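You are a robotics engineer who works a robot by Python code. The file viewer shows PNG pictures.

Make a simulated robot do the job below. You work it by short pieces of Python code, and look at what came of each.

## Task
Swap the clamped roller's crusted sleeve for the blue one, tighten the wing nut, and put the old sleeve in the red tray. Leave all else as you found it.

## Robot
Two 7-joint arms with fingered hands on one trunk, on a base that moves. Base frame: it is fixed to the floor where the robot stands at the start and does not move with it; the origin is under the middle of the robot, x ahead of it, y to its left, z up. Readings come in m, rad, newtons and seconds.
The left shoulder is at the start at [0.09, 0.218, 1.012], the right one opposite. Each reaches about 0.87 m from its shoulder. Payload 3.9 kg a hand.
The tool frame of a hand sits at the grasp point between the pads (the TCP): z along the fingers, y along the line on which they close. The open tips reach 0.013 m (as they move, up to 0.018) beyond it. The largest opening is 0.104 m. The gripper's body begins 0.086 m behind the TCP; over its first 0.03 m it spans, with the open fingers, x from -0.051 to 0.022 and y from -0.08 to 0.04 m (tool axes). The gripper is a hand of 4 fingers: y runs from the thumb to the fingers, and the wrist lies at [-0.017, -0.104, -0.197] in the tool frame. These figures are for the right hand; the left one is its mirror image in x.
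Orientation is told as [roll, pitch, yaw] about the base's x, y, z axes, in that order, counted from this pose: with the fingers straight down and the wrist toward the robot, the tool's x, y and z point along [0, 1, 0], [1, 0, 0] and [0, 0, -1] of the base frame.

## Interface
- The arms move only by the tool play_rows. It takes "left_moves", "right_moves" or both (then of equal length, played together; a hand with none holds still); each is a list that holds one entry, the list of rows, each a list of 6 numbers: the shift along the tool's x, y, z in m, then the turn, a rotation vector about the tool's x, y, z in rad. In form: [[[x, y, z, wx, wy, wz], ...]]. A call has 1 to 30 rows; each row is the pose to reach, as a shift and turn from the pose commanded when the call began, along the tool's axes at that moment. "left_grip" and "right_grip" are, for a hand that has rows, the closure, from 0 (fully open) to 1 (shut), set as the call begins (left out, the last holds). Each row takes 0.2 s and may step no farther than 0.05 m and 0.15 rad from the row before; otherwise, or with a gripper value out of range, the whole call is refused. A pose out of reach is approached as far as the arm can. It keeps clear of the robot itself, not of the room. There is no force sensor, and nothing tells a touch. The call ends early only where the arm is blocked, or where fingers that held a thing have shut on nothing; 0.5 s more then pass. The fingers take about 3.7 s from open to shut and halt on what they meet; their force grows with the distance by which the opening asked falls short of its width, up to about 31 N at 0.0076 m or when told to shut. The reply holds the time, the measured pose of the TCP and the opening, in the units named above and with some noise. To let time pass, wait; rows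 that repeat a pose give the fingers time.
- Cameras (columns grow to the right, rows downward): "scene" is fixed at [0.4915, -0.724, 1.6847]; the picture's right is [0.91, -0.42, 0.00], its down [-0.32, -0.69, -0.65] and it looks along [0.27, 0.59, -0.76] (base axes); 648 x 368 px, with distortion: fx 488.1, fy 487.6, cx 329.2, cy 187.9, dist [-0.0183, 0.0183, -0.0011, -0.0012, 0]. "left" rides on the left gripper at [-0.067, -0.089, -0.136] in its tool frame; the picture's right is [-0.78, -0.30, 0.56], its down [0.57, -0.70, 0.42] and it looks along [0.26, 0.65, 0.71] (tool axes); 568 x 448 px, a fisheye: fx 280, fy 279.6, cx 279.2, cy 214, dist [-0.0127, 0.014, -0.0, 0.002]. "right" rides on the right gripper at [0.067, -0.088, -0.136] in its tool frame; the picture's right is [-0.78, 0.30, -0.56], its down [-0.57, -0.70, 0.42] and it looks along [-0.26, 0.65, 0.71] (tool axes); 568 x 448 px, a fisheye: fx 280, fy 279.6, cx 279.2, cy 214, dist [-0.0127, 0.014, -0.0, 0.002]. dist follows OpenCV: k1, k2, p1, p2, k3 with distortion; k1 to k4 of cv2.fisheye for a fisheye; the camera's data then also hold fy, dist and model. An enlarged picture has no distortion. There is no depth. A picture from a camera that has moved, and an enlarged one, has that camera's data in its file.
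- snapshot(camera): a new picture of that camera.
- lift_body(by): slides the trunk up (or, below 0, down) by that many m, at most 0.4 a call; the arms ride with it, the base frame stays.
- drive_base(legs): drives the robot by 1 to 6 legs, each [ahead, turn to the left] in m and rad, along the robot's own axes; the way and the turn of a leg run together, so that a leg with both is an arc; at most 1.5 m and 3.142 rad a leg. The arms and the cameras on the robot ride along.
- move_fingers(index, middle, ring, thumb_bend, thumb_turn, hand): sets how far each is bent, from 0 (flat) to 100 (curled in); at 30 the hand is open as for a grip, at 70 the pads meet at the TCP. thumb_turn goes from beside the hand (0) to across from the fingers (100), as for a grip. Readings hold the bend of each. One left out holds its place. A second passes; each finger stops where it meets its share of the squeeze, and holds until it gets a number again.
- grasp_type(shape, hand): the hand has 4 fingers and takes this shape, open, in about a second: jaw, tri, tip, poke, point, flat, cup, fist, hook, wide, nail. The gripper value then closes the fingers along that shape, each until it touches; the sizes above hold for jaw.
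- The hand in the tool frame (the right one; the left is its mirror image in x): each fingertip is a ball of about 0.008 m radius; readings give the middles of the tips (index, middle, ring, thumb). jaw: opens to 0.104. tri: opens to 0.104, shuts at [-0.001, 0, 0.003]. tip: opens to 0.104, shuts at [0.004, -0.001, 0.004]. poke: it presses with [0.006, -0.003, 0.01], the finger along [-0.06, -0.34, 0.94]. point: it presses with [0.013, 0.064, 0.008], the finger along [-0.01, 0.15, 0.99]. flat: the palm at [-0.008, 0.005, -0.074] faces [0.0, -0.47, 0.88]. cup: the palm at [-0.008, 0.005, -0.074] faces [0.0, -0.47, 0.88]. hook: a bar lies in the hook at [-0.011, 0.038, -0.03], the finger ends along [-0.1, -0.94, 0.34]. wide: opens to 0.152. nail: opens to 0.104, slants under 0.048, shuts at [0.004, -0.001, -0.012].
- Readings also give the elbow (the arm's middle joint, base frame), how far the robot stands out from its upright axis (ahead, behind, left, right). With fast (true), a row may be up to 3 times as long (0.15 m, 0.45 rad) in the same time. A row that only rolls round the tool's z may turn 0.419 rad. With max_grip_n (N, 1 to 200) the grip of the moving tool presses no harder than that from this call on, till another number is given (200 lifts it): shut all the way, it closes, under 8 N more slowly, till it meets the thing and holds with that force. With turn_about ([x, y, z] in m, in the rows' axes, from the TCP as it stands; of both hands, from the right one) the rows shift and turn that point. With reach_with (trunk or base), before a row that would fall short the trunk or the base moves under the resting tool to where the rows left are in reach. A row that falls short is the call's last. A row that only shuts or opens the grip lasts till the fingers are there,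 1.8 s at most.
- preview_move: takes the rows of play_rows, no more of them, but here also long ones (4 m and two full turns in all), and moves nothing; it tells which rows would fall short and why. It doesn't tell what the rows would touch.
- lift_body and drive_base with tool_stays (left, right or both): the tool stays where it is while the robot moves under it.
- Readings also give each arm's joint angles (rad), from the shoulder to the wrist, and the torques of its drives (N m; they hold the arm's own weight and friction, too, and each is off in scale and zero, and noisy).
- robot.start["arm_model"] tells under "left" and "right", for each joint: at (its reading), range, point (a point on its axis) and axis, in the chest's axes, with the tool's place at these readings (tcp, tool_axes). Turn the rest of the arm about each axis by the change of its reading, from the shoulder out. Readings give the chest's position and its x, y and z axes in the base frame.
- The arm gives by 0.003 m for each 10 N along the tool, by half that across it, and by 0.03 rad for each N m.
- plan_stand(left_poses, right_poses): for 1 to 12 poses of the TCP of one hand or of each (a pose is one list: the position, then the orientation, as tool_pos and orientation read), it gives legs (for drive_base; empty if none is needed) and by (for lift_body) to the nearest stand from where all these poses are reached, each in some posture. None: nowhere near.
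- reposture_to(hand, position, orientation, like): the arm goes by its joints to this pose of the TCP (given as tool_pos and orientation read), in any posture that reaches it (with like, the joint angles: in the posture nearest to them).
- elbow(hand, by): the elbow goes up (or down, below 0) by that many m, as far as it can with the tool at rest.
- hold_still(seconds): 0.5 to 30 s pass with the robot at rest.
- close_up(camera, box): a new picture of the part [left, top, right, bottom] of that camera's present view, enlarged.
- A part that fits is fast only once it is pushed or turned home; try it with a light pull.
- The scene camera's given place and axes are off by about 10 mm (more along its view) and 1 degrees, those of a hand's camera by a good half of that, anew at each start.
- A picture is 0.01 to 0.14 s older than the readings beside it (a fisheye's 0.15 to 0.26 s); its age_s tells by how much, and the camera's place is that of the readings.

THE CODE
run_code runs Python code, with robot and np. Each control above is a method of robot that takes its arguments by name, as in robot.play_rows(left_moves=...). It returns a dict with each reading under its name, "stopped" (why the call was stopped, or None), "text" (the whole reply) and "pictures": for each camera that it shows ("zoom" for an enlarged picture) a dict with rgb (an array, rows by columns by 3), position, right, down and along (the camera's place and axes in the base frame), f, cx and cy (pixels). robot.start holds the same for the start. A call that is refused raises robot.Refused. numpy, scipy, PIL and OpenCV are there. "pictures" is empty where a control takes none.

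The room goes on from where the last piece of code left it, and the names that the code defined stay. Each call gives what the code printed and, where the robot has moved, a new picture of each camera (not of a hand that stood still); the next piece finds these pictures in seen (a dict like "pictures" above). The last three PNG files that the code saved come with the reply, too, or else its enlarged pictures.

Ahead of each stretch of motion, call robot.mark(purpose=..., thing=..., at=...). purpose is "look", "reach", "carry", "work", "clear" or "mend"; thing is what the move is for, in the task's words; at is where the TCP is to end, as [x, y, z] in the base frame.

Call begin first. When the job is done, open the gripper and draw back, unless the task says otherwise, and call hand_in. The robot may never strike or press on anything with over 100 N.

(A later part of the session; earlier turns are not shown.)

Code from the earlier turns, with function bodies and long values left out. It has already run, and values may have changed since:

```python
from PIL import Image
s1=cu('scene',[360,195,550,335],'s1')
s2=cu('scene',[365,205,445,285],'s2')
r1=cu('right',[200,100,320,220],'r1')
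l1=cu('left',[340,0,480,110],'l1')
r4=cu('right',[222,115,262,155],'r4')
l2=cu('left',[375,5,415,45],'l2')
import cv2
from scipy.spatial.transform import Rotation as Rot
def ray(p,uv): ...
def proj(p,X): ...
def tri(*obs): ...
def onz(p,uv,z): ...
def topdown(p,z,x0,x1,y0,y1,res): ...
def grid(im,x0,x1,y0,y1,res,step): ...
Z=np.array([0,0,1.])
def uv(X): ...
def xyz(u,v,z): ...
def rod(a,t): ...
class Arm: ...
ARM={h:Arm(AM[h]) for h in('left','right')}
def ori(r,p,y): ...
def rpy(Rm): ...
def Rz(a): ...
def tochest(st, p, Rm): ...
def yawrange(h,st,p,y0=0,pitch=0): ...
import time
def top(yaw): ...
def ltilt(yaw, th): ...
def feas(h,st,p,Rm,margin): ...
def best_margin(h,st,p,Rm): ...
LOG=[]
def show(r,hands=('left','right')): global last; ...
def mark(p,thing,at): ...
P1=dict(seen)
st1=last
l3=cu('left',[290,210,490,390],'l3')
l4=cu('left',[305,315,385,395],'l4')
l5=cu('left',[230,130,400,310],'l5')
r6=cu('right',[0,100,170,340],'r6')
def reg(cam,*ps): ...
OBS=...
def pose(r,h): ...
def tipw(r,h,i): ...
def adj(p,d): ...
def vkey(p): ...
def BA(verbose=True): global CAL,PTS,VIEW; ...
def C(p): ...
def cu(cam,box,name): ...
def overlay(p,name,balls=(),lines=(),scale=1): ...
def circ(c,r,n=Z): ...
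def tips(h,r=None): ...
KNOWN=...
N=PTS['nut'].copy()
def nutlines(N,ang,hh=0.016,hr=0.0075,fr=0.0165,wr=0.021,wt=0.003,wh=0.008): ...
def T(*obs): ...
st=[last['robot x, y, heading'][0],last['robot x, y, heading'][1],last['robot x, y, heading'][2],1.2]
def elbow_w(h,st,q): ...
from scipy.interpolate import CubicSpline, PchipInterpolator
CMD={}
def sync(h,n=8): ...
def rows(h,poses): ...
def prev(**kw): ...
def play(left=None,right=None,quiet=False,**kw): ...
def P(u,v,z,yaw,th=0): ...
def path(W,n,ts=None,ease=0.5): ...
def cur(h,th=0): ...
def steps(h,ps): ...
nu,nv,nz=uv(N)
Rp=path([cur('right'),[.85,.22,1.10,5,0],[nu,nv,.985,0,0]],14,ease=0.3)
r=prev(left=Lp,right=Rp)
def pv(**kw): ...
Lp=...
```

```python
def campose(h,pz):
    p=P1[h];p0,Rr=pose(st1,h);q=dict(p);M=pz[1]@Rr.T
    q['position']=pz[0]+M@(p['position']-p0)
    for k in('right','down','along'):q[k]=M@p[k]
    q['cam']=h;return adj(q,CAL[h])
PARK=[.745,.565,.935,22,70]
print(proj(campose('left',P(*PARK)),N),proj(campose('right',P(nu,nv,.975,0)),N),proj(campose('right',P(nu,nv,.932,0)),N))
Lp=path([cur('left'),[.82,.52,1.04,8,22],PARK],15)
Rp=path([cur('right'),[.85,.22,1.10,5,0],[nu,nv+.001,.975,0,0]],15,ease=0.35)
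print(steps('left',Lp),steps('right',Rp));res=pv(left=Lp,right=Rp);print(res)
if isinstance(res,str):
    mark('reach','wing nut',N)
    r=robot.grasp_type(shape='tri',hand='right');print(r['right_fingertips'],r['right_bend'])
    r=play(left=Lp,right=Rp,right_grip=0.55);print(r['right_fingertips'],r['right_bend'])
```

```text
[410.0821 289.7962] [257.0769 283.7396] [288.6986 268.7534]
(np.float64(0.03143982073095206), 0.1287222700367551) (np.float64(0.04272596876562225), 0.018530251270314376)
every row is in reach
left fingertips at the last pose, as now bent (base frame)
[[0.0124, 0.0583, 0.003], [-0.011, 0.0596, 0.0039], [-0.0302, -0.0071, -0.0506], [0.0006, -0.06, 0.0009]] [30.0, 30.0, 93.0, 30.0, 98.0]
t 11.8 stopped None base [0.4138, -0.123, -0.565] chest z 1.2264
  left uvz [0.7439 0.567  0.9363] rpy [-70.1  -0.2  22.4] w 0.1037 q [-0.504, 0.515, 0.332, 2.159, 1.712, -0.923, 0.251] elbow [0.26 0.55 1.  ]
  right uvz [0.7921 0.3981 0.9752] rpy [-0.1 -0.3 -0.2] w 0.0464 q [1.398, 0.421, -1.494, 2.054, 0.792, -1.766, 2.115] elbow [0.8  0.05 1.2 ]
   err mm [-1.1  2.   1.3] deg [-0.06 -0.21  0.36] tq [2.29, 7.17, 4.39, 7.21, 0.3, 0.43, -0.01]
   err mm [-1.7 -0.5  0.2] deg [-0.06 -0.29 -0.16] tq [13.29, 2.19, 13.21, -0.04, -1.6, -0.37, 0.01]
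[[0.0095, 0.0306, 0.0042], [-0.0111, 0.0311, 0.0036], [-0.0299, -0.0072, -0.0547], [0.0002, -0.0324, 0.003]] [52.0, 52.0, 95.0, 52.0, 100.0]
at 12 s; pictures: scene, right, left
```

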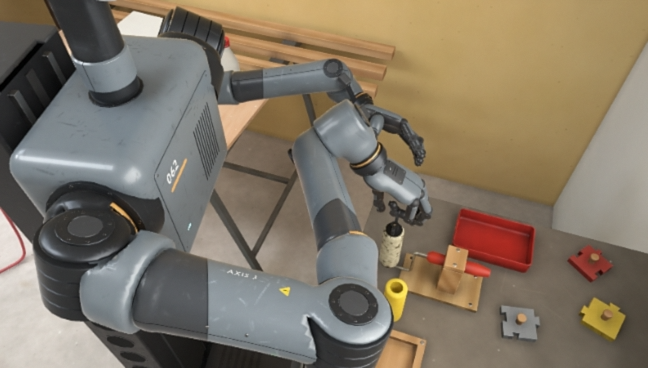

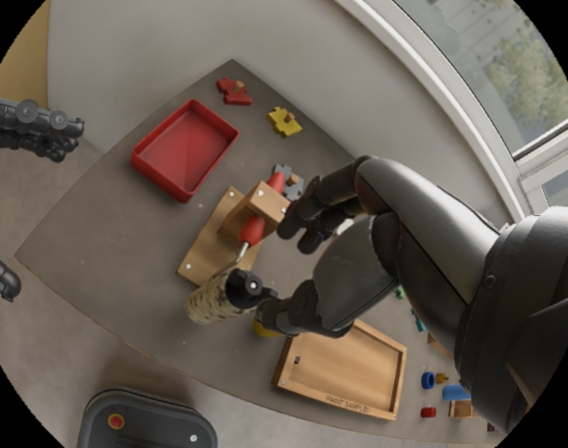

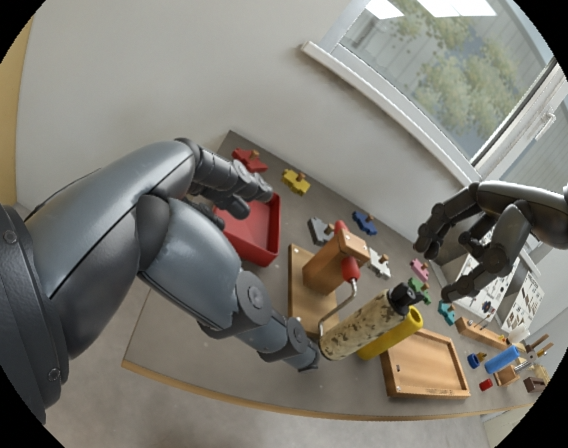

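```python
st2=last
r7=cu('right',[175,170,315,310],'r7');l6=cu('left',[370,225,470,325],'l6');l7=cu('left',[280,200,420,340],'l7')
for n in('nut','csl','csr','bfl','gk'):print(n,proj(C(r7),PTS[n]),proj(C(l6),PTS[n]),proj(C(l7),PTS[n]))
print([proj(C(l6),x) for x,_ in tips('right')])
overlay(l6,'l6',tips('right'))
```

```text
nut [344.6253 439.1579] [190.6346 330.0407] [489.7095 357.5071]
csl [359.9276  95.358 ] [-97.654   91.2168] [230.6767 142.9193]
csr [447.528  161.4492] [-23.5367 132.321 ] [297.2725 179.8522]
bfl [ 74.7501 379.0111] [-284.285   416.5485] [ 62.9851 435.2361]
gk [483.7296  44.3311] [-157.2066   50.4064] [177.1675 106.2503]
[array([238.2537, 139.2556]), array([294.2977, 169.6937]), array([684.2502, 169.5443]), array([406.4808, 366.8742])]
at 12 s; pictures: r7.png, l7.png, l6.png
```

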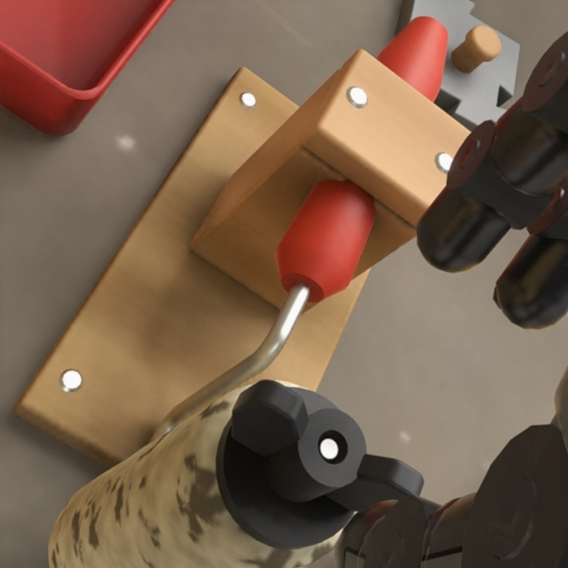

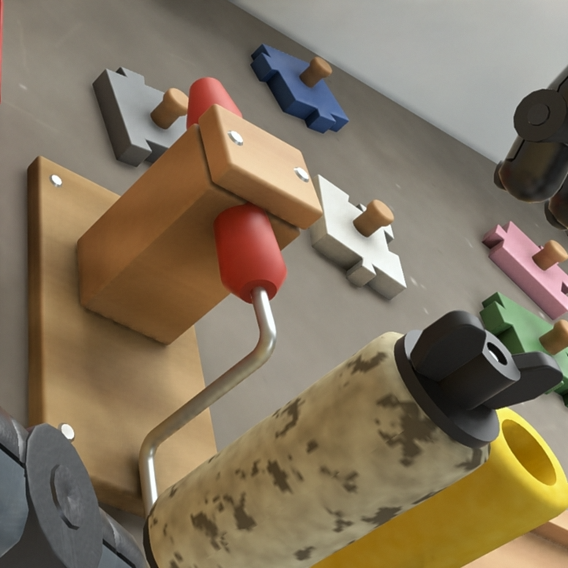

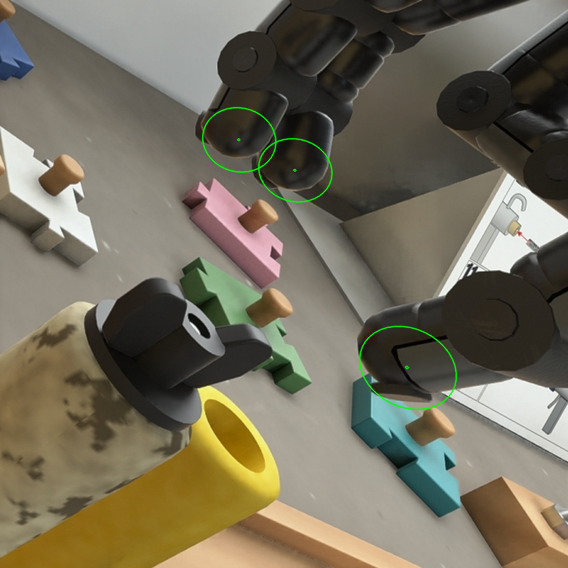

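```python
OBS['nut']+=[(r7,(333,446)),(l6,(197,325))]
OBS['tip']+=[(r7,(329,449))]
OBS['csl']+=[(r7,(357,97)),(l7,(236,137))]
OBS['csr']+=[(r7,(445,162)),(l7,(302,174))]
OBS['bfl']+=[(r7,(71,380)),(l7,(67,431))]
OBS['bbl']=[(r7,(248,99)),(l7,(56,181)),(r6,(238,113))]
OBS['gk']+=[(r7,(484,43))]
OBS['yel']+=[(l6,(235,436))]
KNOWN+=[(l6,(238,124),tipw(st2,'right',0),0.001),(l6,(295,158),tipw(st2,'right',1),0.001),(l6,(407,349),tipw(st2,'right',3),0.0012)]
BA()
overlay(r7,'o1',tips('right'));overlay(l6,'o2',tips('right'))
s5=cu('scene',[360,180,440,250],'s5');overlay(s5,'s5',tips('right'),scale=2)
```

```text
cost 31.04257566988023 294
scene [-0.0026 -0.0086 -0.0136  0.0003  0.0064  0.0038] [0.0036 0.0041 0.0032 0.0045 0.004  0.0025]
left [ 0.0046  0.0007  0.0009 -0.0059 -0.0071  0.0062] [0.0008 0.0007 0.001  0.0023 0.0028 0.002 ]
right [-0.001  -0.003  -0.0119 -0.0012 -0.0139 -0.0011] [0.0007 0.0007 0.0012 0.0024 0.0023 0.002 ]
('left', np.float64(0.3941), np.float64(-0.0019), np.float64(1.1925)) [-0.0003 -0.0001  0.      0.0005 -0.     -0.0009]
('left', np.float64(0.7456), np.float64(-0.3336), np.float64(1.1905)) [-0.0002  0.0003 -0.     -0.0001 -0.0007 -0.0006]
('left', np.float64(0.8846), np.float64(0.0184), np.float64(1.0461)) [-0.0004  0.0005  0.0003 -0.0008 -0.0007  0.0001]
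('right', np.float64(0.4006), np.float64(-0.2832), np.float64(1.2806)) [ 0.0003 -0.0002 -0.0006  0.0009  0.0018  0.0003]
('right', np.float64(0.6002), np.float64(-0.5752), np.float64(1.2815)) [-0.0004  0.      0.      0.0006 -0.0006  0.0002]
('right', np.float64(0.8289), np.float64(-0.1587), np.float64(1.1114)) [ 0.0007 -0.0002  0.0004 -0.0012 -0.0007 -0.0006]
nut [0.7921 0.3983 0.933 ] [0.0007 0.0007 0.0008] [np.float64(0.1), np.float64(0.0), np.float64(0.3), np.float64(0.2), np.float64(0.4), np.float64(0.1)]
tip [0.7921 0.3984 0.9312] [0.0007 0.0007 0.0008] [np.float64(0.1), np.float64(0.3), np.float64(0.1), np.float64(0.4)]
csl [0.9227 0.4169 0.8811] [0.0008 0.0008 0.0009] [np.float64(0.4), np.float64(0.6), np.float64(0.1), np.float64(0.1), np.float64(0.3), np.float64(0.2), np.float64(0.6)]
csr [0.9228 0.3807 0.8809] [0.0008 0.0008 0.0009] [np.float64(0.1), np.float64(0.4), np.float64(0.2), np.float64(0.2), np.float64(0.5), np.float64(0.2), np.float64(0.5)]
yel [0.827  0.2971 0.8781] [0.0008 0.0007 0.0009] [np.float64(0.2), np.float64(0.2), np.float64(0.5), np.float64(0.6), np.float64(0.6), np.float64(0.2)]
bbr [0.9781 0.365  0.7781] [0.0012 0.001  0.0015] [np.float64(0.7), np.float64(0.2), np.float64(0.3), np.float64(0.3), np.float64(0.1)]
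bfr [0.8372 0.3647 0.7787] [0.0011 0.0009 0.0014] [np.float64(0.2), np.float64(0.2), np.float64(0.1)]
bfl [0.8369 0.4345 0.7811] [0.0009 0.0009 0.0011] [np.float64(0.5), np.float64(0.3), np.float64(0.4), np.float64(0.3), np.float64(0.2)]
ts1 [0.7539 0.2484 0.7872] [0.001  0.0008 0.0013] [np.float64(0.3), np.float64(0.3), np.float64(0.1), np.float64(0.1), np.float64(0.2)]
ts2 [0.9012 0.2484 0.7869] [0.0011 0.001  0.0016] [np.float64(0.4), np.float64(0.8), np.float64(0.3), np.float64(0.3)]
gk [1.0764 0.3561 0.8004] [0.0012 0.0011 0.0013] [np.float64(0.2), np.float64(0.4), np.float64(0.3), np.float64(0.7), np.float64(0.2)]
yk [1.2386 0.4221 0.8004] [0.003  0.0018 0.0025] [np.float64(0.2), np.float64(0.2), np.float64(1.0)]
blue [ 0.8526 -0.2991  0.8743] [0.0015 0.0022 0.0027] [np.float64(0.1), np.float64(0.1)]
bsc [ 0.9827 -0.3418  0.7949] [0.0016 0.0034 0.0037] [np.float64(0.1), np.float64(0.0)]
ndl [ 0.9837 -0.2423  0.7949] [0.0015 0.0027 0.0034] [np.float64(0.2), np.float64(0.1)]
rcap [ 0.7827 -0.1827  0.7964] [0.0013 0.0016 0.0027] [np.float64(0.5), np.float64(0.4)]
bbl [0.9788 0.4346 0.7795] [0.0011 0.0014 0.0014] [np.float64(0.4), np.float64(0.3), np.float64(1.3)]
at 12 s; pictures: o1.png, o2.png, s5.png
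```

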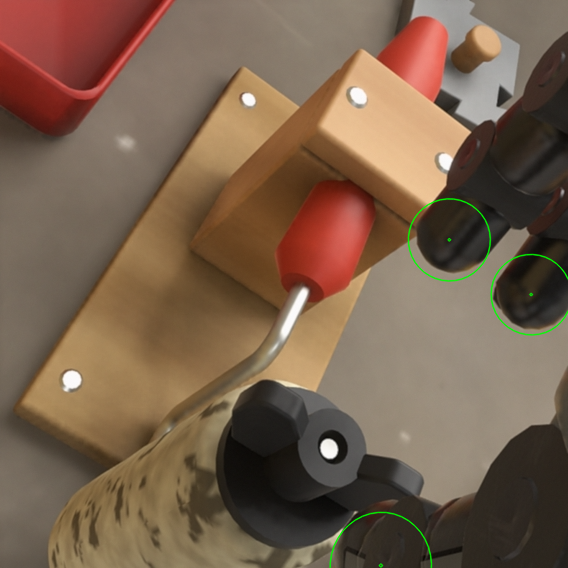

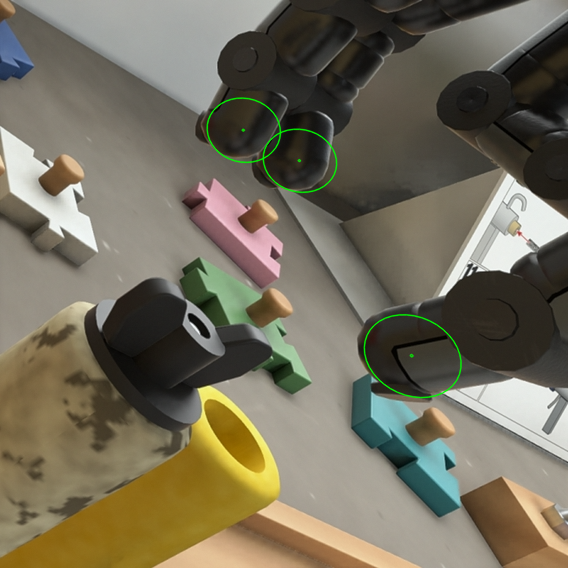

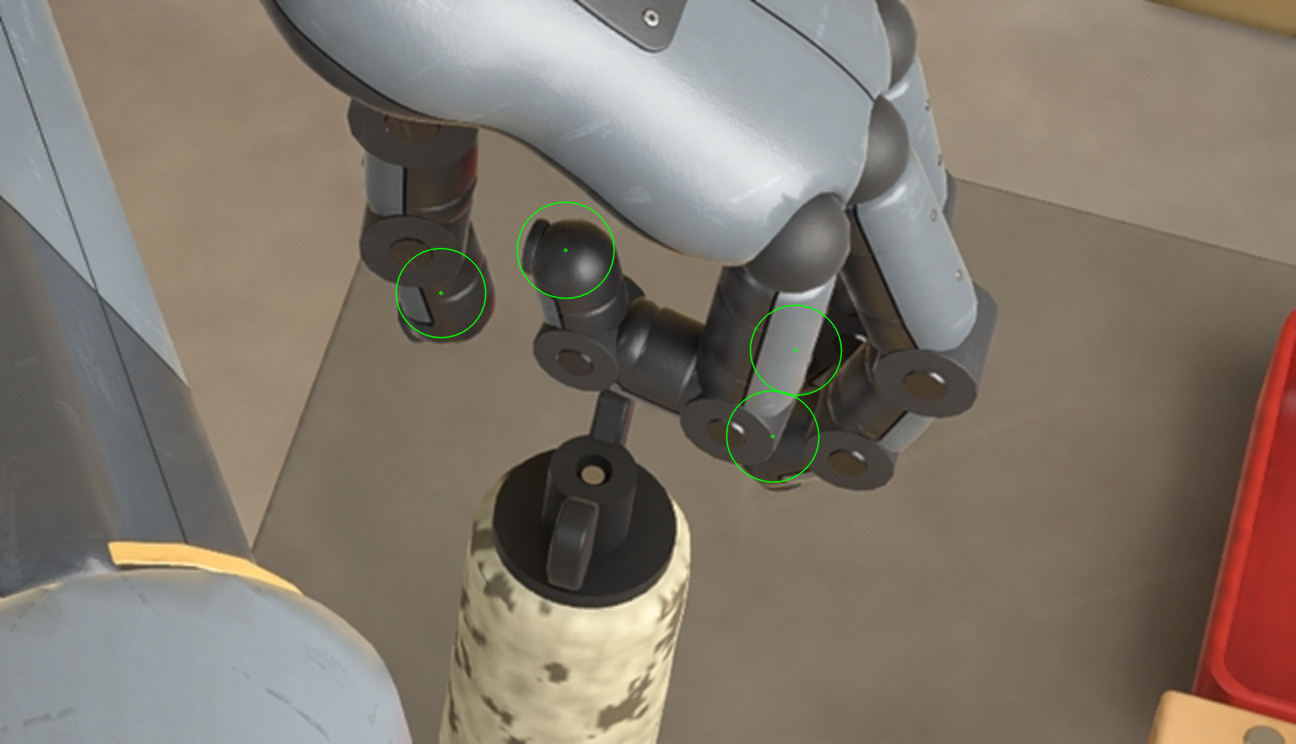

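```python
N=PTS['nut'].copy();nu,nv,nz=uv(N)
HUB=np.array([-0.001,0.001,0]);BIAS=xyz(-0.0012,-0.0004,0)
def NP(yaw,z):
    Rm=top(yaw);return xyz(nu,nv,z)-Rm@HUB-BIAS,Rm
def ease(n,e=0.6):
    s=np.arange(1,n+1)/n;return s-e*np.sin(2*np.pi*s)/(2*np.pi)
ZG=0.9315
print(pv(right=[NP(0,ZG)]+[NP(y,ZG) for y in range(20,201,20)]))
mark('reach','wing nut',NP(0,ZG)[0])
r=play(right=[NP(0,z) for z in(0.963,0.946,0.935,ZG)],right_grip=0.6)
def hubpos(r):
    p,Rm=pose(r,'right');return uv(p+Rm@HUB)
print(hubpos(r)-[nu,nv,ZG])
if np.abs(hubpos(r)-[nu,nv,ZG]).max()<0.0016:
    r=play(right=[NP(0,ZG)],right_grip=1.0);print(r['right_fingertips'],r['right_bend'])
def look():
    a=cu('left',[375,262,435,322],'vl');b=cu('right',[240,220,340,320],'vr');c=cu('scene',[375,208,415,248],'vs');return a,b,c
v0=look()
```

```text
{'right hand would fall short': 'row 10, 11 (row 10: joint 6, 7 at its end (1 is at the shoulder); short by 0.001 m and 2.059 rad; another posture of the arm reaches the last pose; with reach_with the robot looks for a place from which the rows are in reach)'}
t 13.0 stopped None base [0.4138, -0.123, -0.565] chest z 1.2263
  right uvz [0.7924 0.3998 0.9313] rpy [ 0.  -0.2  0. ] w 0.0416 q [1.346, 0.386, -1.574, 1.998, 0.71, -1.712, 2.138] elbow [0.79 0.05 1.18]
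   err mm [ 0.1  0.1 -0.2] deg [ 0.   -0.17  0.01] tq [12.33, 2.65, 12.89, 0.9, -1.59, -0.37, 0.04]
[ 0.0013  0.0005 -0.0002]
t 15.3 stopped None base [0.4138, -0.123, -0.565] chest z 1.2263
  right uvz [0.7922 0.3999 0.9308] rpy [ 0.1 -0.3 -0.2] w 0.0043 q [1.346, 0.384, -1.576, 1.997, 0.709, -1.714, 2.142] elbow [0.79 0.05 1.18]
   err mm [-0.   0.2 -0.7] deg [ 0.06 -0.34 -0.16] tq [13.31, 1.74, 13.59, 0.23, -1.85, -0.5, 0.02]
[[0.0068, 0.0085, 0.0038], [-0.0113, 0.0101, 0.0042], [-0.0301, -0.0068, -0.0592], [0.0012, -0.0125, 0.0025]] [70.0, 69.0, 99.0, 66.0, 100.0]
at 15 s; pictures: scene, right, vl.png, vr.png, vs.png
```

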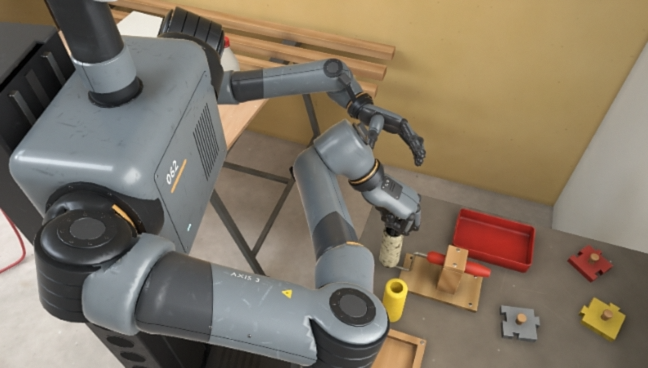

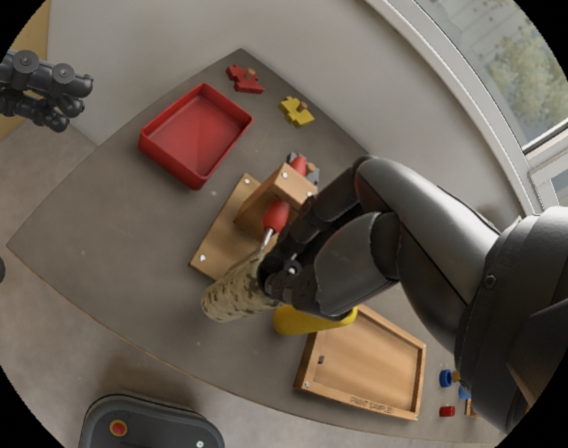

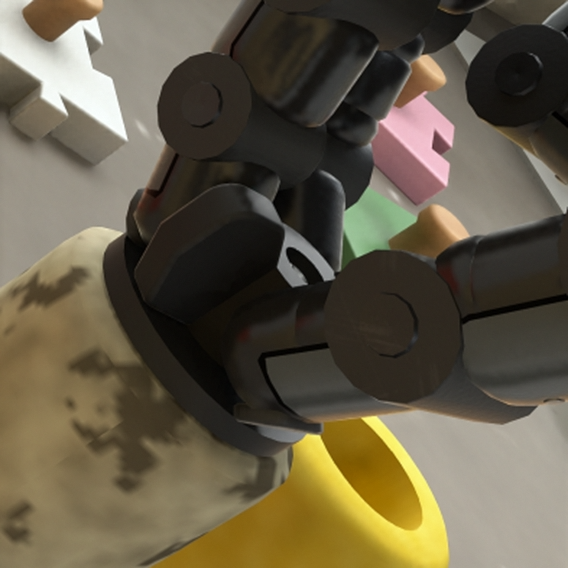

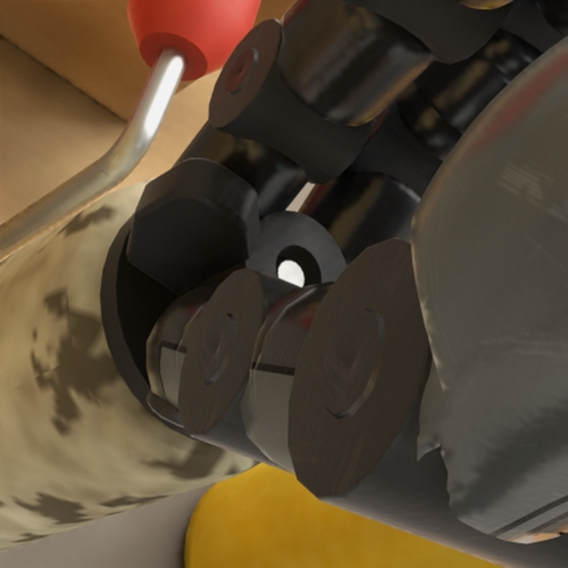

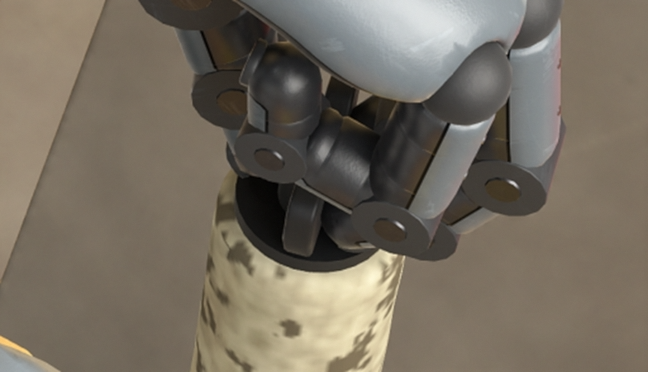

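```python
def rows(h,poses):
    p0,Rr=CMD[h];out=[];pw=np.zeros(3)
    for p,Rm in poses:
        w=Rot.from_matrix(Rr.T@Rm).as_rotvec();a=np.linalg.norm(w)
        if a>1e-6:
            w2=w*(1-2*np.pi/a)
            if np.linalg.norm(w2-pw)<np.linalg.norm(w-pw):w=w2
        pw=w;out.append([float(x) for x in np.r_[Rr.T@(p-p0),w]])
    return out
def intool(p,q,zt,r=None,h='right'):
    pp,Rm=pose(r or last,h);o,d=ray(C(p),q);o=Rm.T@(o-pp);d=Rm.T@d;return o+d*(zt-o[2])/d[2]
print('hub in tool',intool(v0[1],(298,270),-0.002))
def bright(p,name,g=0.6): Image.fromarray((255*(p['rgb']/255.)**g).astype(np.uint8)).save(name+'.png')
def look():
    a=cu('left',[375,262,435,322],'vl');b=cu('right',[240,220,340,320],'vr');c=cu('scene',[375,208,415,248],'vs')
    for p,n in((a,'vl'),(b,'vr'),(c,'vs')):bright(p,n)
    return a,b,c
BIAS=xyz(-0.0005,-0.0002,0)
print(pv(right=[NP(y,ZG) for y in range(20,221,20)]))
mark('work','wing nut',NP(180,ZG)[0])
r=play(right=[NP(45*s,ZG) for s in ease(8,0.4)]);print(r['right_fingertips'])
v1=look()
```

```text
hub in tool [-0.0038  0.0017 -0.002 ]
every row is in reach
right fingertips at the last pose, as now bent (base frame
t 17.4 stopped None base [0.4137, -0.123, -0.565] chest z 1.2245
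  right uvz [0.7889 0.3995 0.9326] rpy [ 0.1 -0.3 45.4] w 0.0022 q [1.396, 0.661, -1.677, 2.143, 0.574, -1.089, 1.515] elbow [ 0.8  -0.02  1.21]
   err mm [-2.3  1.   1.1] deg [ 0.28 -0.2   0.45] tq [14.03, 5.79, 15.04, -1.01, -2.08, -0.5, -0.08]
[[0.0073, 0.0065, 0.0039], [-0.0111, 0.0112, 0.0032], [-0.0297, -0.0047, -0.0652], [-0.0033, -0.0118, 0.0011]]
at 17 s; pictures: scene, right, vl.png, vr.png, vs.png
```

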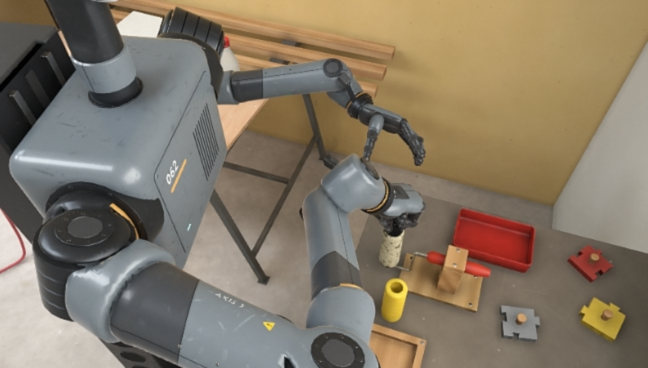

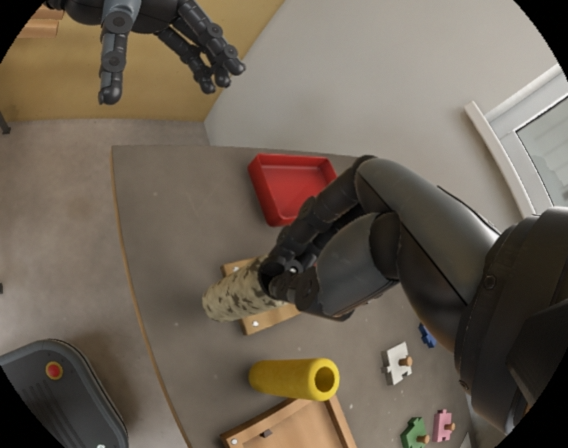

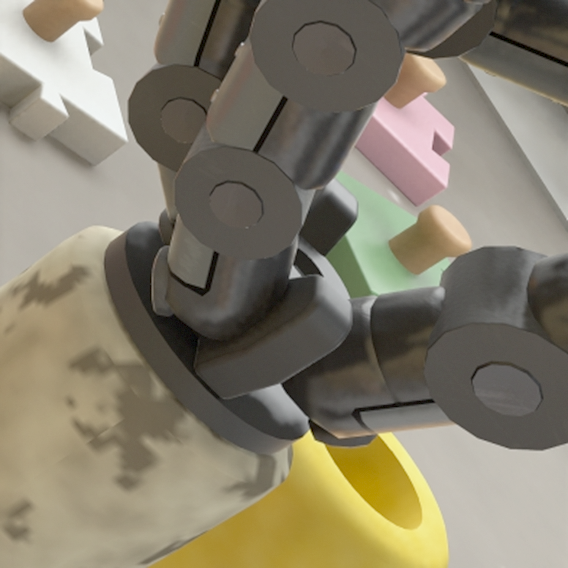

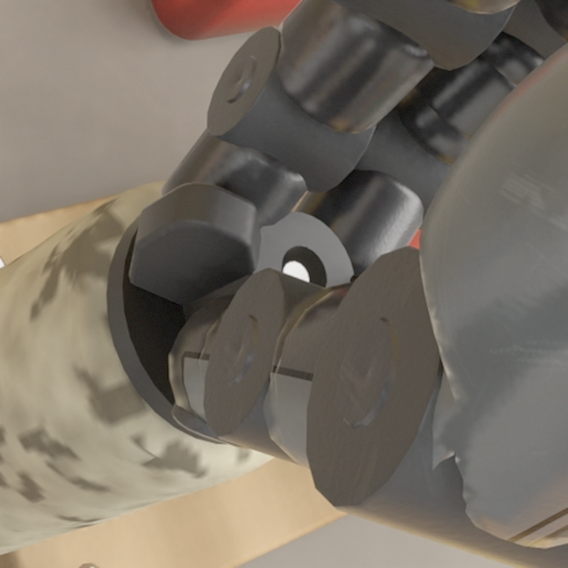

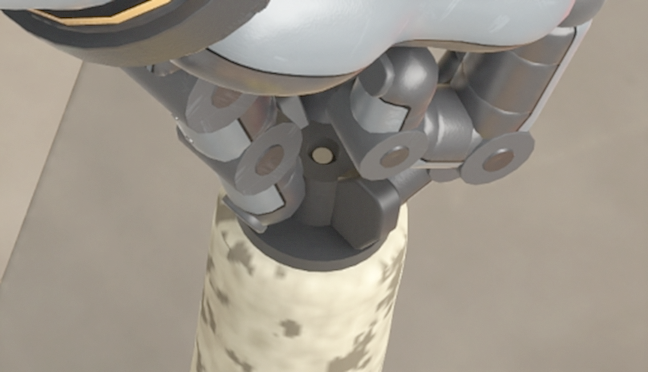

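```python
HUB=np.array([-0.0025,0.001,0]);nu,nv=0.7924,0.398
ps=[NP(45+145*s,ZG+0.001*s) for s in ease(12,0.5)];print(steps('right',ps))
try:
    r=play(right=ps)
except robot.Refused as e:
    print(e)
    r=play(right=[NP(45+145*s,ZG+0.001*s) for s in ease(20,0.15)])
print(r['right_fingertips'])
v2=look()
```

```text
(np.float64(0.00098756253621571), 0.31158839572709274)
t 20.4 stopped None base [0.4138, -0.123, -0.565] chest z 1.2264
  right uvz [0.7929 0.394  0.9326] rpy [ -0.3   0.1 189.8] w 0.003 q [1.47, 0.248, -1.367, 1.253, 2.115, -1.62, -1.848] elbow [0.79 0.1  1.21]
   err mm [-1.4 -1.9  0.1] deg [ 0.29 -0.01 -0.23] tq [17.28, 3.84, 14.8, -1.08, -0.63, 0.93, -0.23]
[[0.0069, 0.0092, 0.0038], [-0.0111, 0.0112, 0.0032], [-0.0297, -0.0047, -0.0652], [0.001, -0.0105, 0.0015]]
at 20 s; pictures: scene, right, vl.png, vr.png, vs.png
```

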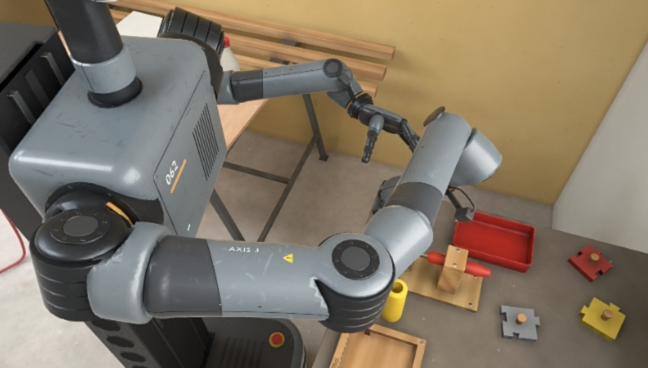

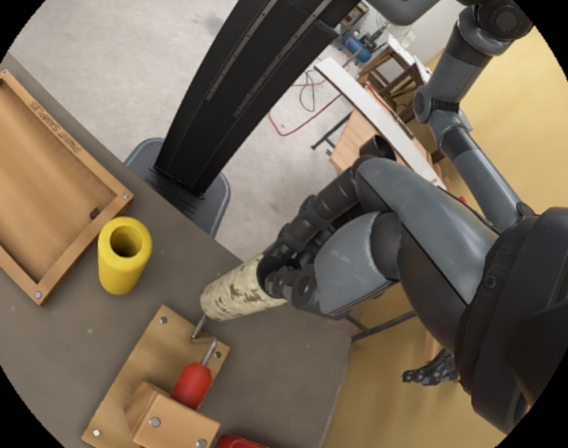

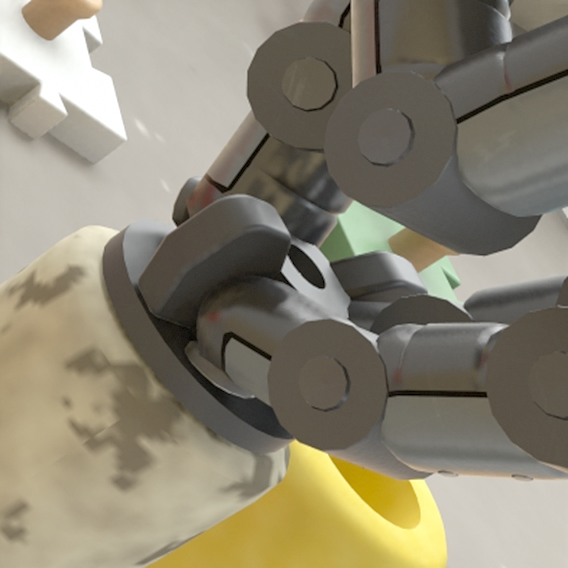

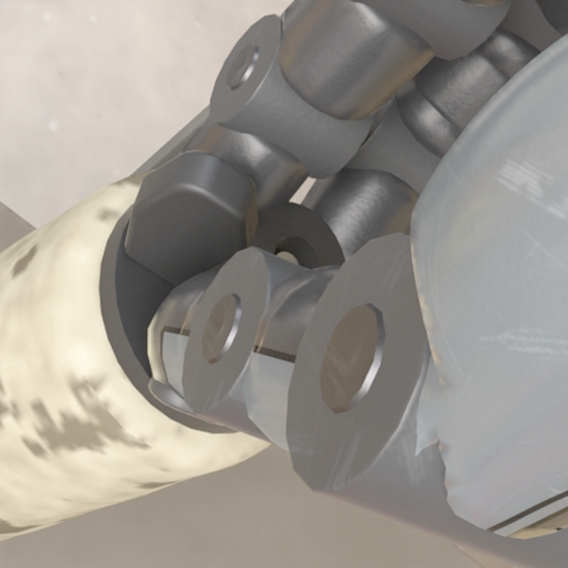

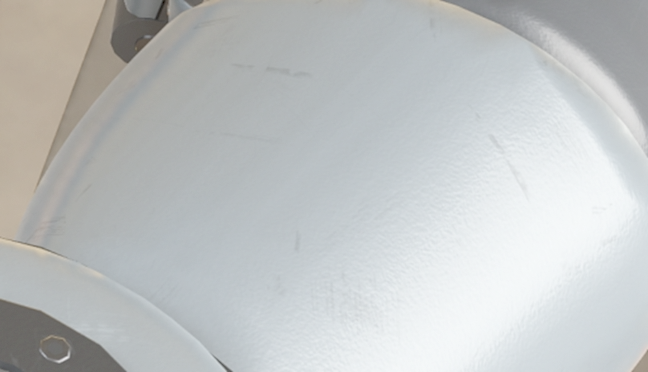

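```python
def upright(p,X,half=0.03,n=600,g=0.6,up=Z):
    q=C(p);w=X-q['position'];D=np.linalg.norm(w);w/=D
    a=np.cross(w,up);a/=np.linalg.norm(a);b=np.cross(w,a)
    s=np.linspace(-half,half,n);A,B=np.meshgrid(s,s)
    pts=X+A.reshape(-1,1)*a+B.reshape(-1,1)*b
    m=proj(q,pts).astype(np.float32)
    im=cv2.remap(p['rgb'],m[:,0].reshape(n,n),m[:,1].reshape(n,n),cv2.INTER_CUBIC)
    return (255*(im/255.)**g).astype(np.uint8)
def same(p,ref):
    q=dict(p)
    for k in('position','right','down','along'):q[k]=ref[k]
    return q
ims=[upright(same(p,l6),N-0.01*Z,0.028,560) for p in(l6,v0[0],v1[0],v2[0])]
im=np.vstack([np.hstack(ims[:2]),np.hstack(ims[2:])]);Image.fromarray(im).save('o1.png')
Image.fromarray(np.hstack([upright(l2,N-0.01*Z,0.028,560),upright(l7,N-0.125*Z,0.04,560)])).save('o2.png')
```

```text
at 20 s; pictures: o1.png, o2.png
```

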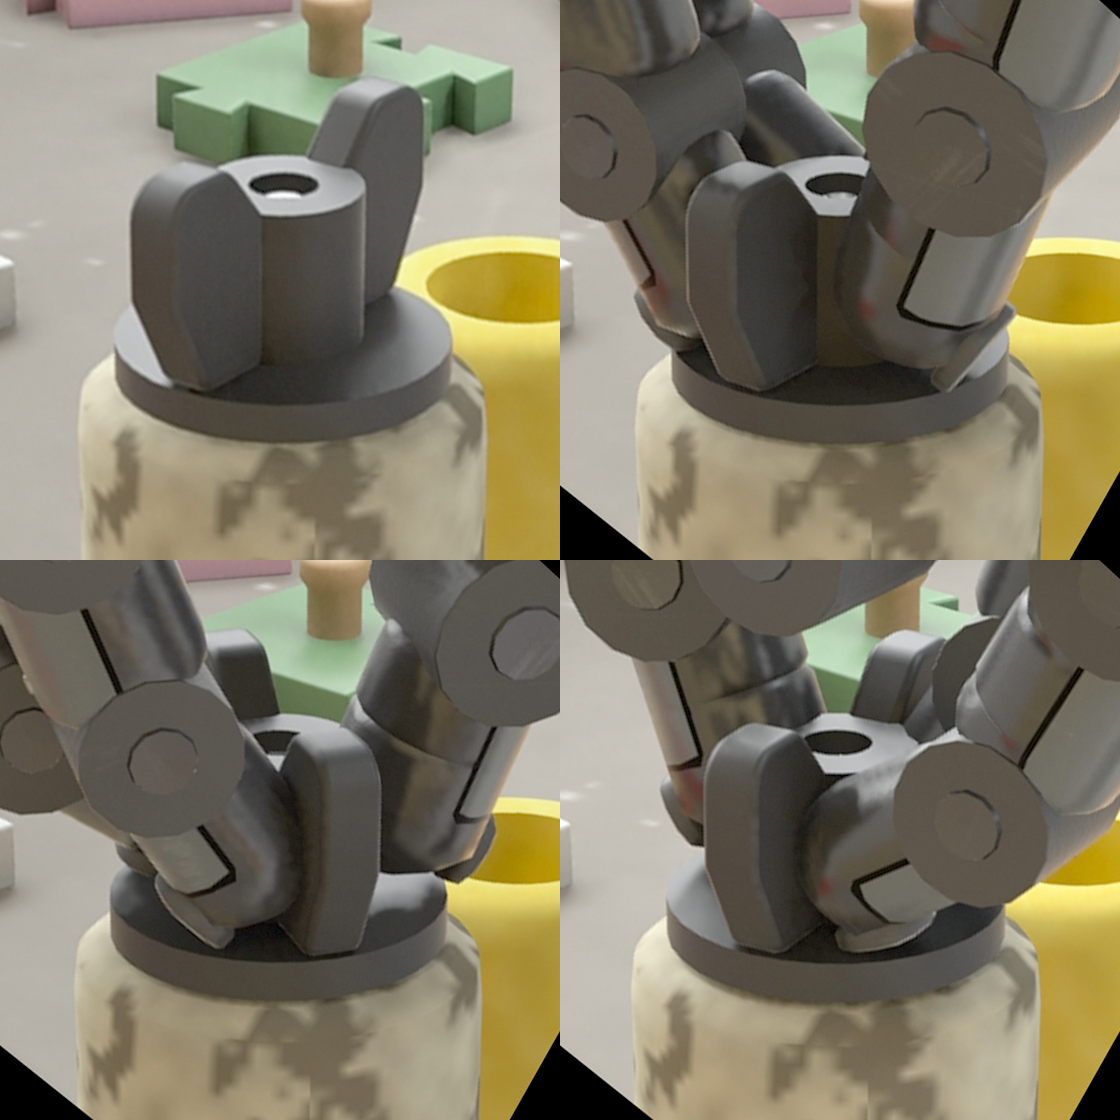

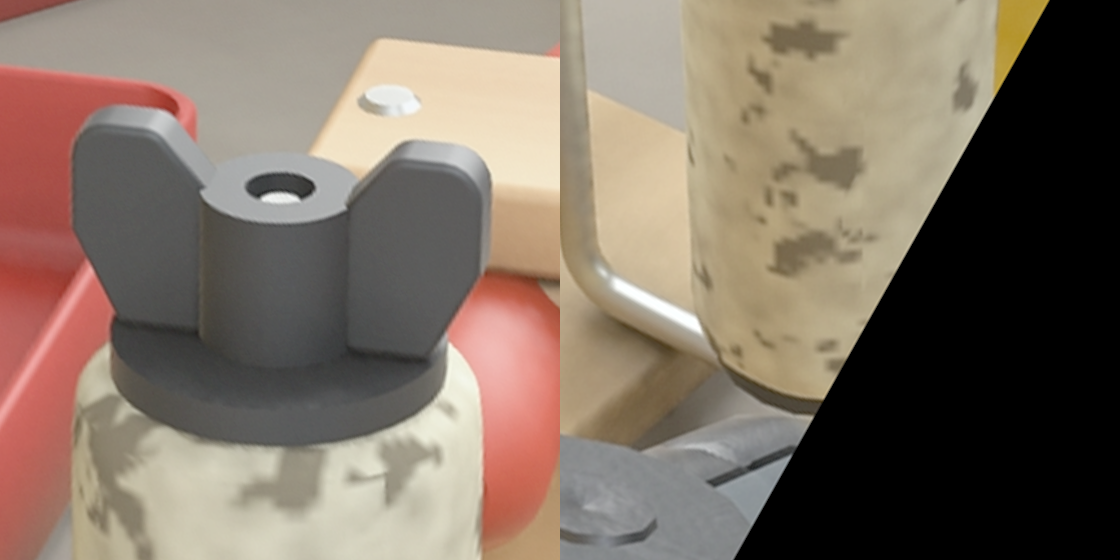

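```python
REF=upright(same(v0[0],l6),N-0.01*Z,0.028,560)
def match(im,ref,box):
    x0,y0,x1,y1=box;g=lambda a:cv2.cvtColor(a,cv2.COLOR_RGB2GRAY).astype(np.float32)
    hp=lambda a:g(a)-cv2.GaussianBlur(g(a),(0,0),12)
    m=cv2.matchTemplate(hp(im),hp(ref)[y0:y1,x0:x1],cv2.TM_CCOEFF_NORMED);_,mx,_,loc=cv2.minMaxLoc(m)
    return loc[0]-x0,loc[1]-y0,round(mx,2)
def regd(p):
    im=upright(same(p,l6),N-0.01*Z,0.028,560);dx,dy,s=match(im,REF,(85,455,470,530));print('shift',dx,dy,s)
    return cv2.warpAffine(im,np.float32([[1,0,-dx],[0,1,-dy]]),(560,560))
def cmp(*ps,name='o1'):
    im=np.hstack([regd(p) for p in ps])
    for y in(185,404,442):
        im[y,::4]=(0,255,0)
    Image.fromarray(im).save(name+'.png')
cmp(l6,v2[0])
```

```text
shift 3 0 0.99
shift -4 3 0.99
at 20 s; pictures: o1.png
```

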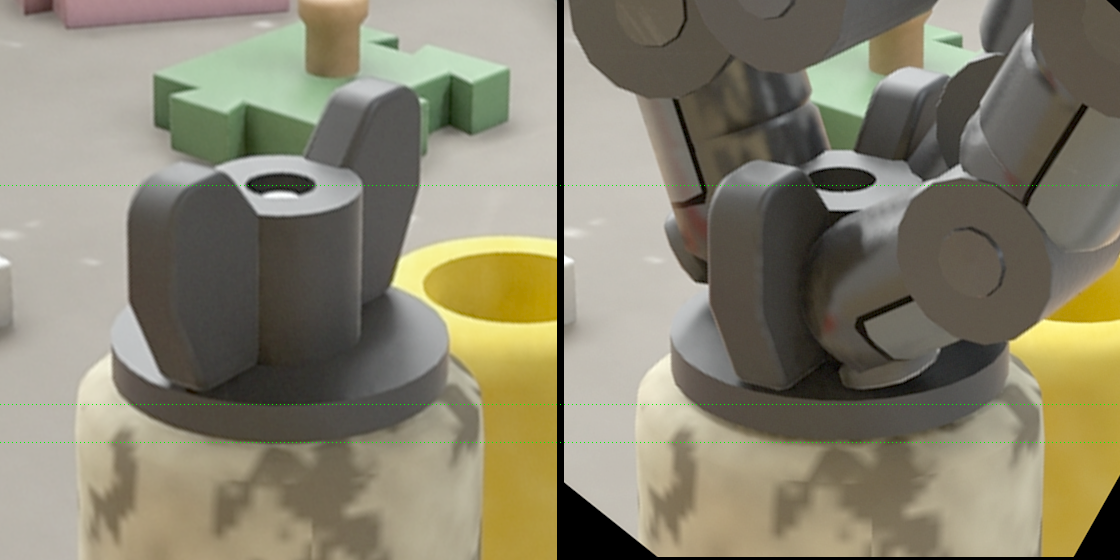

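```python
rs=LOG[-3:]
A=[];b=[]
for rr,v,q,dz in zip(rs,(v0,v1,v2),((298,270),(303,269),(294,258)),(0,0.0001,0.0006)):
    p,Rm=pose(rr,'right');X=onz(C(v[1]),q,nz+dz);print(uv(X),Rm.T@(X-p))
OBS['csl']+=[]
r8=cu('right',[80,290,240,448],'r8')
print([ (n,proj(C(r8),PTS[n])) for n in('csl','csr','bfl','bfr','bbr')])
```

```text
[0.7937 0.3962 0.933 ] [-0.0037  0.0015 -0.0022]
[0.7946 0.3986 0.9331] [-0.0047  0.0034 -0.0005]
[0.7909 0.3968 0.9336] [-0.0031  0.0016 -0.001 ]
[('csl', array([396.4293, 395.5876])), ('csr', array([292.4903, 326.0496])), ('bfl', array([495.8406, 139.3587])), ('bfr', array([397.0749,  61.9719])), ('bbr', array([ 92.3974, 420.3397]))]
at 20 s; pictures: r8.png
```

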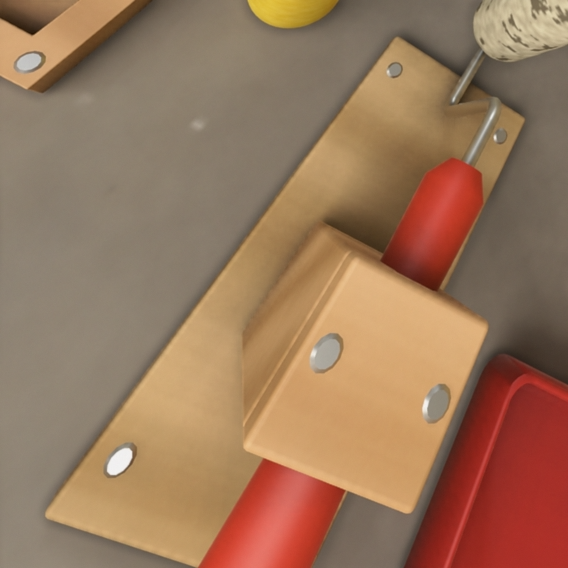

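```python
print({a:b for a,b in r8.items() if a!='rgb'})
for n,q in(('csl',(436,403)),('csr',(326,353)),('bfl',(500,136)),('bfr',(394,70)),('bbr',(120,460)),('ts2',(30,62))):
    print(n,uv(onz(C(r8),q,PTS[n][2])-PTS[n]));OBS[n].append((r8,q))
OBS['nut']+=[(v0[1],(298,270)),(v1[1],(302.5,269.5)),(v2[1],(292,259))]
BA()
```

```text
{'position': array([ 0.8779, -0.3774,  1.0683]), 'right': array([0.194 , 0.8049, 0.5608]), 'down': array([ 0.9037,  0.0757, -0.4214]), 'along': array([-0.3816,  0.5886, -0.7127]), 'f': 482.7, 'cx': 617.8, 'cy': -135.8, 'age_s': 0.256, 'cam': 'right'}
csl [-0.003   0.0119  0.    ]
csr [0.0007 0.0121 0.    ]
bfl [-0.0026  0.0011  0.    ]
bfr [0.0038 0.0016 0.    ]
bbr [0.0039 0.016  0.    ]
ts2 [0.0149 0.0081 0.    ]
cost 203.09133035953948 339
scene [-0.0027 -0.0121 -0.0132 -0.0036  0.0064  0.0012] [0.0035 0.0041 0.0032 0.0045 0.0038 0.0025]
left [ 0.0042  0.0014  0.0006 -0.0039 -0.0058  0.0033] [0.0008 0.0007 0.0009 0.0022 0.0027 0.002 ]
right [-0.0032 -0.0032 -0.0135 -0.0022 -0.0063  0.0002] [0.0006 0.0006 0.001  0.0023 0.0021 0.0019]
('left', np.float64(0.3941), np.float64(-0.0019), np.float64(1.1925)) [-0.      0.0001  0.0002 -0.0002  0.0001 -0.0004]
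('left', np.float64(0.7456), np.float64(-0.3336), np.float64(1.1905)) [-0.0007  0.     -0.0003  0.0004 -0.0012 -0.0017]
('left', np.float64(0.8846), np.float64(0.0184), np.float64(1.0461)) [-0.0002  0.0003  0.0003 -0.0003 -0.0002  0.0001]
('right', np.float64(0.4006), np.float64(-0.2832), np.float64(1.2806)) [-0.0001 -0.0001 -0.      0.0019 -0.0001 -0.0011]
('right', np.float64(0.6002), np.float64(-0.5752), np.float64(1.2815)) [-0.0002 -0.0001 -0.0007  0.0014 -0.0017 -0.0004]
('right', np.float64(0.754), np.float64(-0.1998), np.float64(1.0691)) [-0.0003  0.0003 -0.0001 -0.0003 -0.0002  0.0001]
('right', np.float64(0.8289), np.float64(-0.1587), np.float64(1.1114)) [ 0.0017 -0.0005  0.0005 -0.0004 -0.0014 -0.0022]
('right', np.float64(0.8299), np.float64(-0.157), np.float64(1.0684)) [-0.0005 -0.0001  0.      0.0001 -0.0004  0.0001]
('right', np.float64(0.8779), np.float64(-0.3774), np.float64(1.0683)) [-0.0005  0.      0.0001 -0.0028  0.0188  0.0562]
nut [0.7922 0.398  0.9337] [0.0004 0.0005 0.0006] [np.float64(0.0), np.float64(0.2), np.float64(0.4), np.float64(0.2), np.float64(0.8), np.float64(0.1), np.float64(0.1), np.float64(0.1), np.float64(0.5)]
tip [0.7923 0.3984 0.9316] [0.0005 0.0006 0.0008] [np.float64(0.1), np.float64(0.5), np.float64(0.1), np.float64(0.5)]
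csl [0.9228 0.4169 0.8824] [0.0006 0.0007 0.0008] [np.float64(0.4), np.float64(0.5), np.float64(0.2), np.float64(0.2), np.float64(1.3), np.float64(0.2), np.float64(0.4), np.float64(2.8)]
csr [0.9231 0.3808 0.8821] [0.0006 0.0007 0.0008] [np.float64(0.3), np.float64(0.5), np.float64(0.3), np.float64(0.4), np.float64(0.8), np.float64(0.3), np.float64(0.3), np.float64(3.2)]
yel [0.8273 0.2969 0.8791] [0.0006 0.0006 0.0008] [np.float64(0.3), np.float64(0.3), np.float64(0.4), np.float64(0.6), np.float64(0.7), np.float64(0.1)]
bbr [0.979  0.3651 0.7791] [0.001  0.0009 0.0014] [np.float64(0.5), np.float64(0.8), np.float64(0.3), np.float64(0.8), np.float64(0.7), np.float64(2.5)]
bfr [0.8375 0.3635 0.7806] [0.0009 0.0008 0.0013] [np.float64(0.2), np.float64(0.9), np.float64(0.5), np.float64(2.9)]
bfl [0.8375 0.4338 0.7816] [0.0006 0.0008 0.001 ] [np.float64(0.5), np.float64(0.5), np.float64(1.2), np.float64(0.3), np.float64(0.2), np.float64(4.7)]
ts1 [0.7546 0.248  0.7879] [0.0008 0.0008 0.0012] [np.float64(0.3), np.float64(0.2), np.float64(0.1), np.float64(0.3), np.float64(0.5)]
ts2 [0.9043 0.248  0.7859] [0.001  0.001  0.0014] [np.float64(0.8), np.float64(0.2), np.float64(1.5), np.float64(2.6), np.float64(2.7)]
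gk [1.0764 0.3554 0.8028] [0.001  0.0011 0.0012] [np.float64(0.1), np.float64(1.0), np.float64(0.4), np.float64(1.0), np.float64(0.3)]
yk [1.2404 0.4223 0.8013] [0.0031 0.0018 0.0025] [np.float64(0.8), np.float64(0.3), np.float64(1.7)]
blue [ 0.8512 -0.2992  0.8759] [0.0014 0.0022 0.0027] [np.float64(0.1), np.float64(0.1)]
bsc [ 0.9816 -0.3424  0.7971] [0.0015 0.0034 0.0037] [np.float64(0.1), np.float64(0.1)]
ndl [ 0.9829 -0.2428  0.7971] [0.0014 0.0028 0.0034] [np.float64(0.0), np.float64(0.0)]
rcap [ 0.7819 -0.1826  0.7976] [0.0012 0.0016 0.0026] [np.float64(0.2), np.float64(0.1)]
bbl [0.9802 0.4337 0.7798] [0.001  0.0013 0.0014] [np.float64(0.4), np.float64(0.4), np.float64(1.4)]
at 20 s; pictures: none, as the robot has not moved
```

```python
for n in OBS: OBS[n]=[(p,q) for p,q in OBS[n] if not any(p is x for x in(r8,v1[1],v2[1]))]
time.sleep(0.5)
rr=robot.close_up(camera='right',box=[80,290,240,448]);print(rr['text'][:300],rr.keys())
r9=rr['pictures']['zoom'];r9['cam']='right';Image.fromarray(r9['rgb']).save('r9.png');print(r9['position'],r9['along'])
```

```text
1.72 times; it has an f, cx and cy of its own dict_keys(['stopped', 'text', '1.72 times; it has an f, cx and cy of its own', 'pictures'])
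[ 0.8779 -0.3774  1.0683] [-0.3816  0.5886 -0.7127]
at 20 s; pictures: r9.png
```

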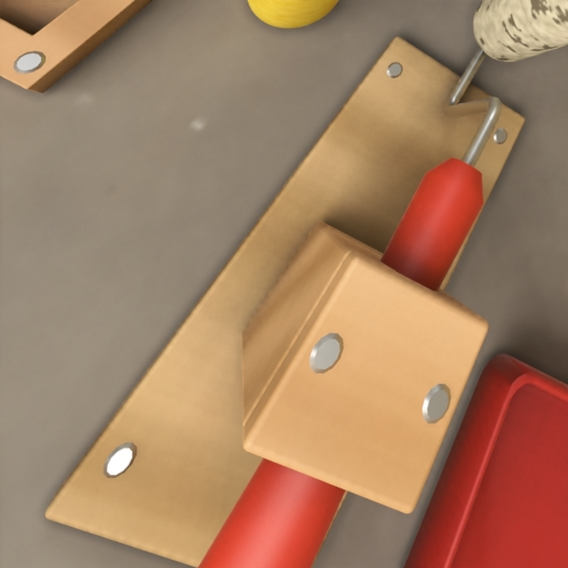

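```python
HUB=np.array([-0.0025,0.0008,0]);nu,nv=0.7922,0.3975
def regrip(y0,y1,z0,z1):
    s=np.r_[0.004,0.012,0.025,0.045,0.08,0.14,0.22,0.33,0.45,0.57,0.69,0.80,0.90,0.97,1.0]
    return play(right=[NP(y0+(y1-y0)*x,z0+(z1-z0)*x) for x in s],right_grip=0.52)
def stroke(y0,y1,z0,z1,n=12,**kw):
    s=ease(n,0.4)
    return play(right=[NP(y0,z0)]+[NP(y0+(y1-y0)*x,z0+(z1-z0)*x) for x in s],right_grip=1.0,**kw)
mark('work','wing nut',NP(10,0.9325)[0])
r=regrip(190,10,ZG+0.001,0.9325);print(r['right_fingertips'])
v3=look();cmp(l6,v3[0],name='vl')
```

```text
t 24.1 stopped None base [0.4138, -0.123, -0.565] chest z 1.2261
  right uvz [0.7922 0.3988 0.9345] rpy [ 0.  -0.2 10. ] w 0.05 q [1.33, 0.447, -1.578, 2.051, 0.642, -1.613, 1.991] elbow [0.8  0.03 1.18]
   err mm [ 0.7 -1.2  2. ] deg [ 0.03 -0.17 -0.02] tq [12.87, 1.61, 12.68, 0.57, -1.45, -0.22, -0.04]
[[0.0101, 0.033, 0.004], [-0.0112, 0.0324, 0.0038], [-0.0299, -0.0074, -0.054], [-0.0004, -0.034, 0.0028]]
shift 3 -8 0.99
shift 0 -10 0.98
at 24 s; pictures: scene, right, vr.png, vs.png, vl.png
```

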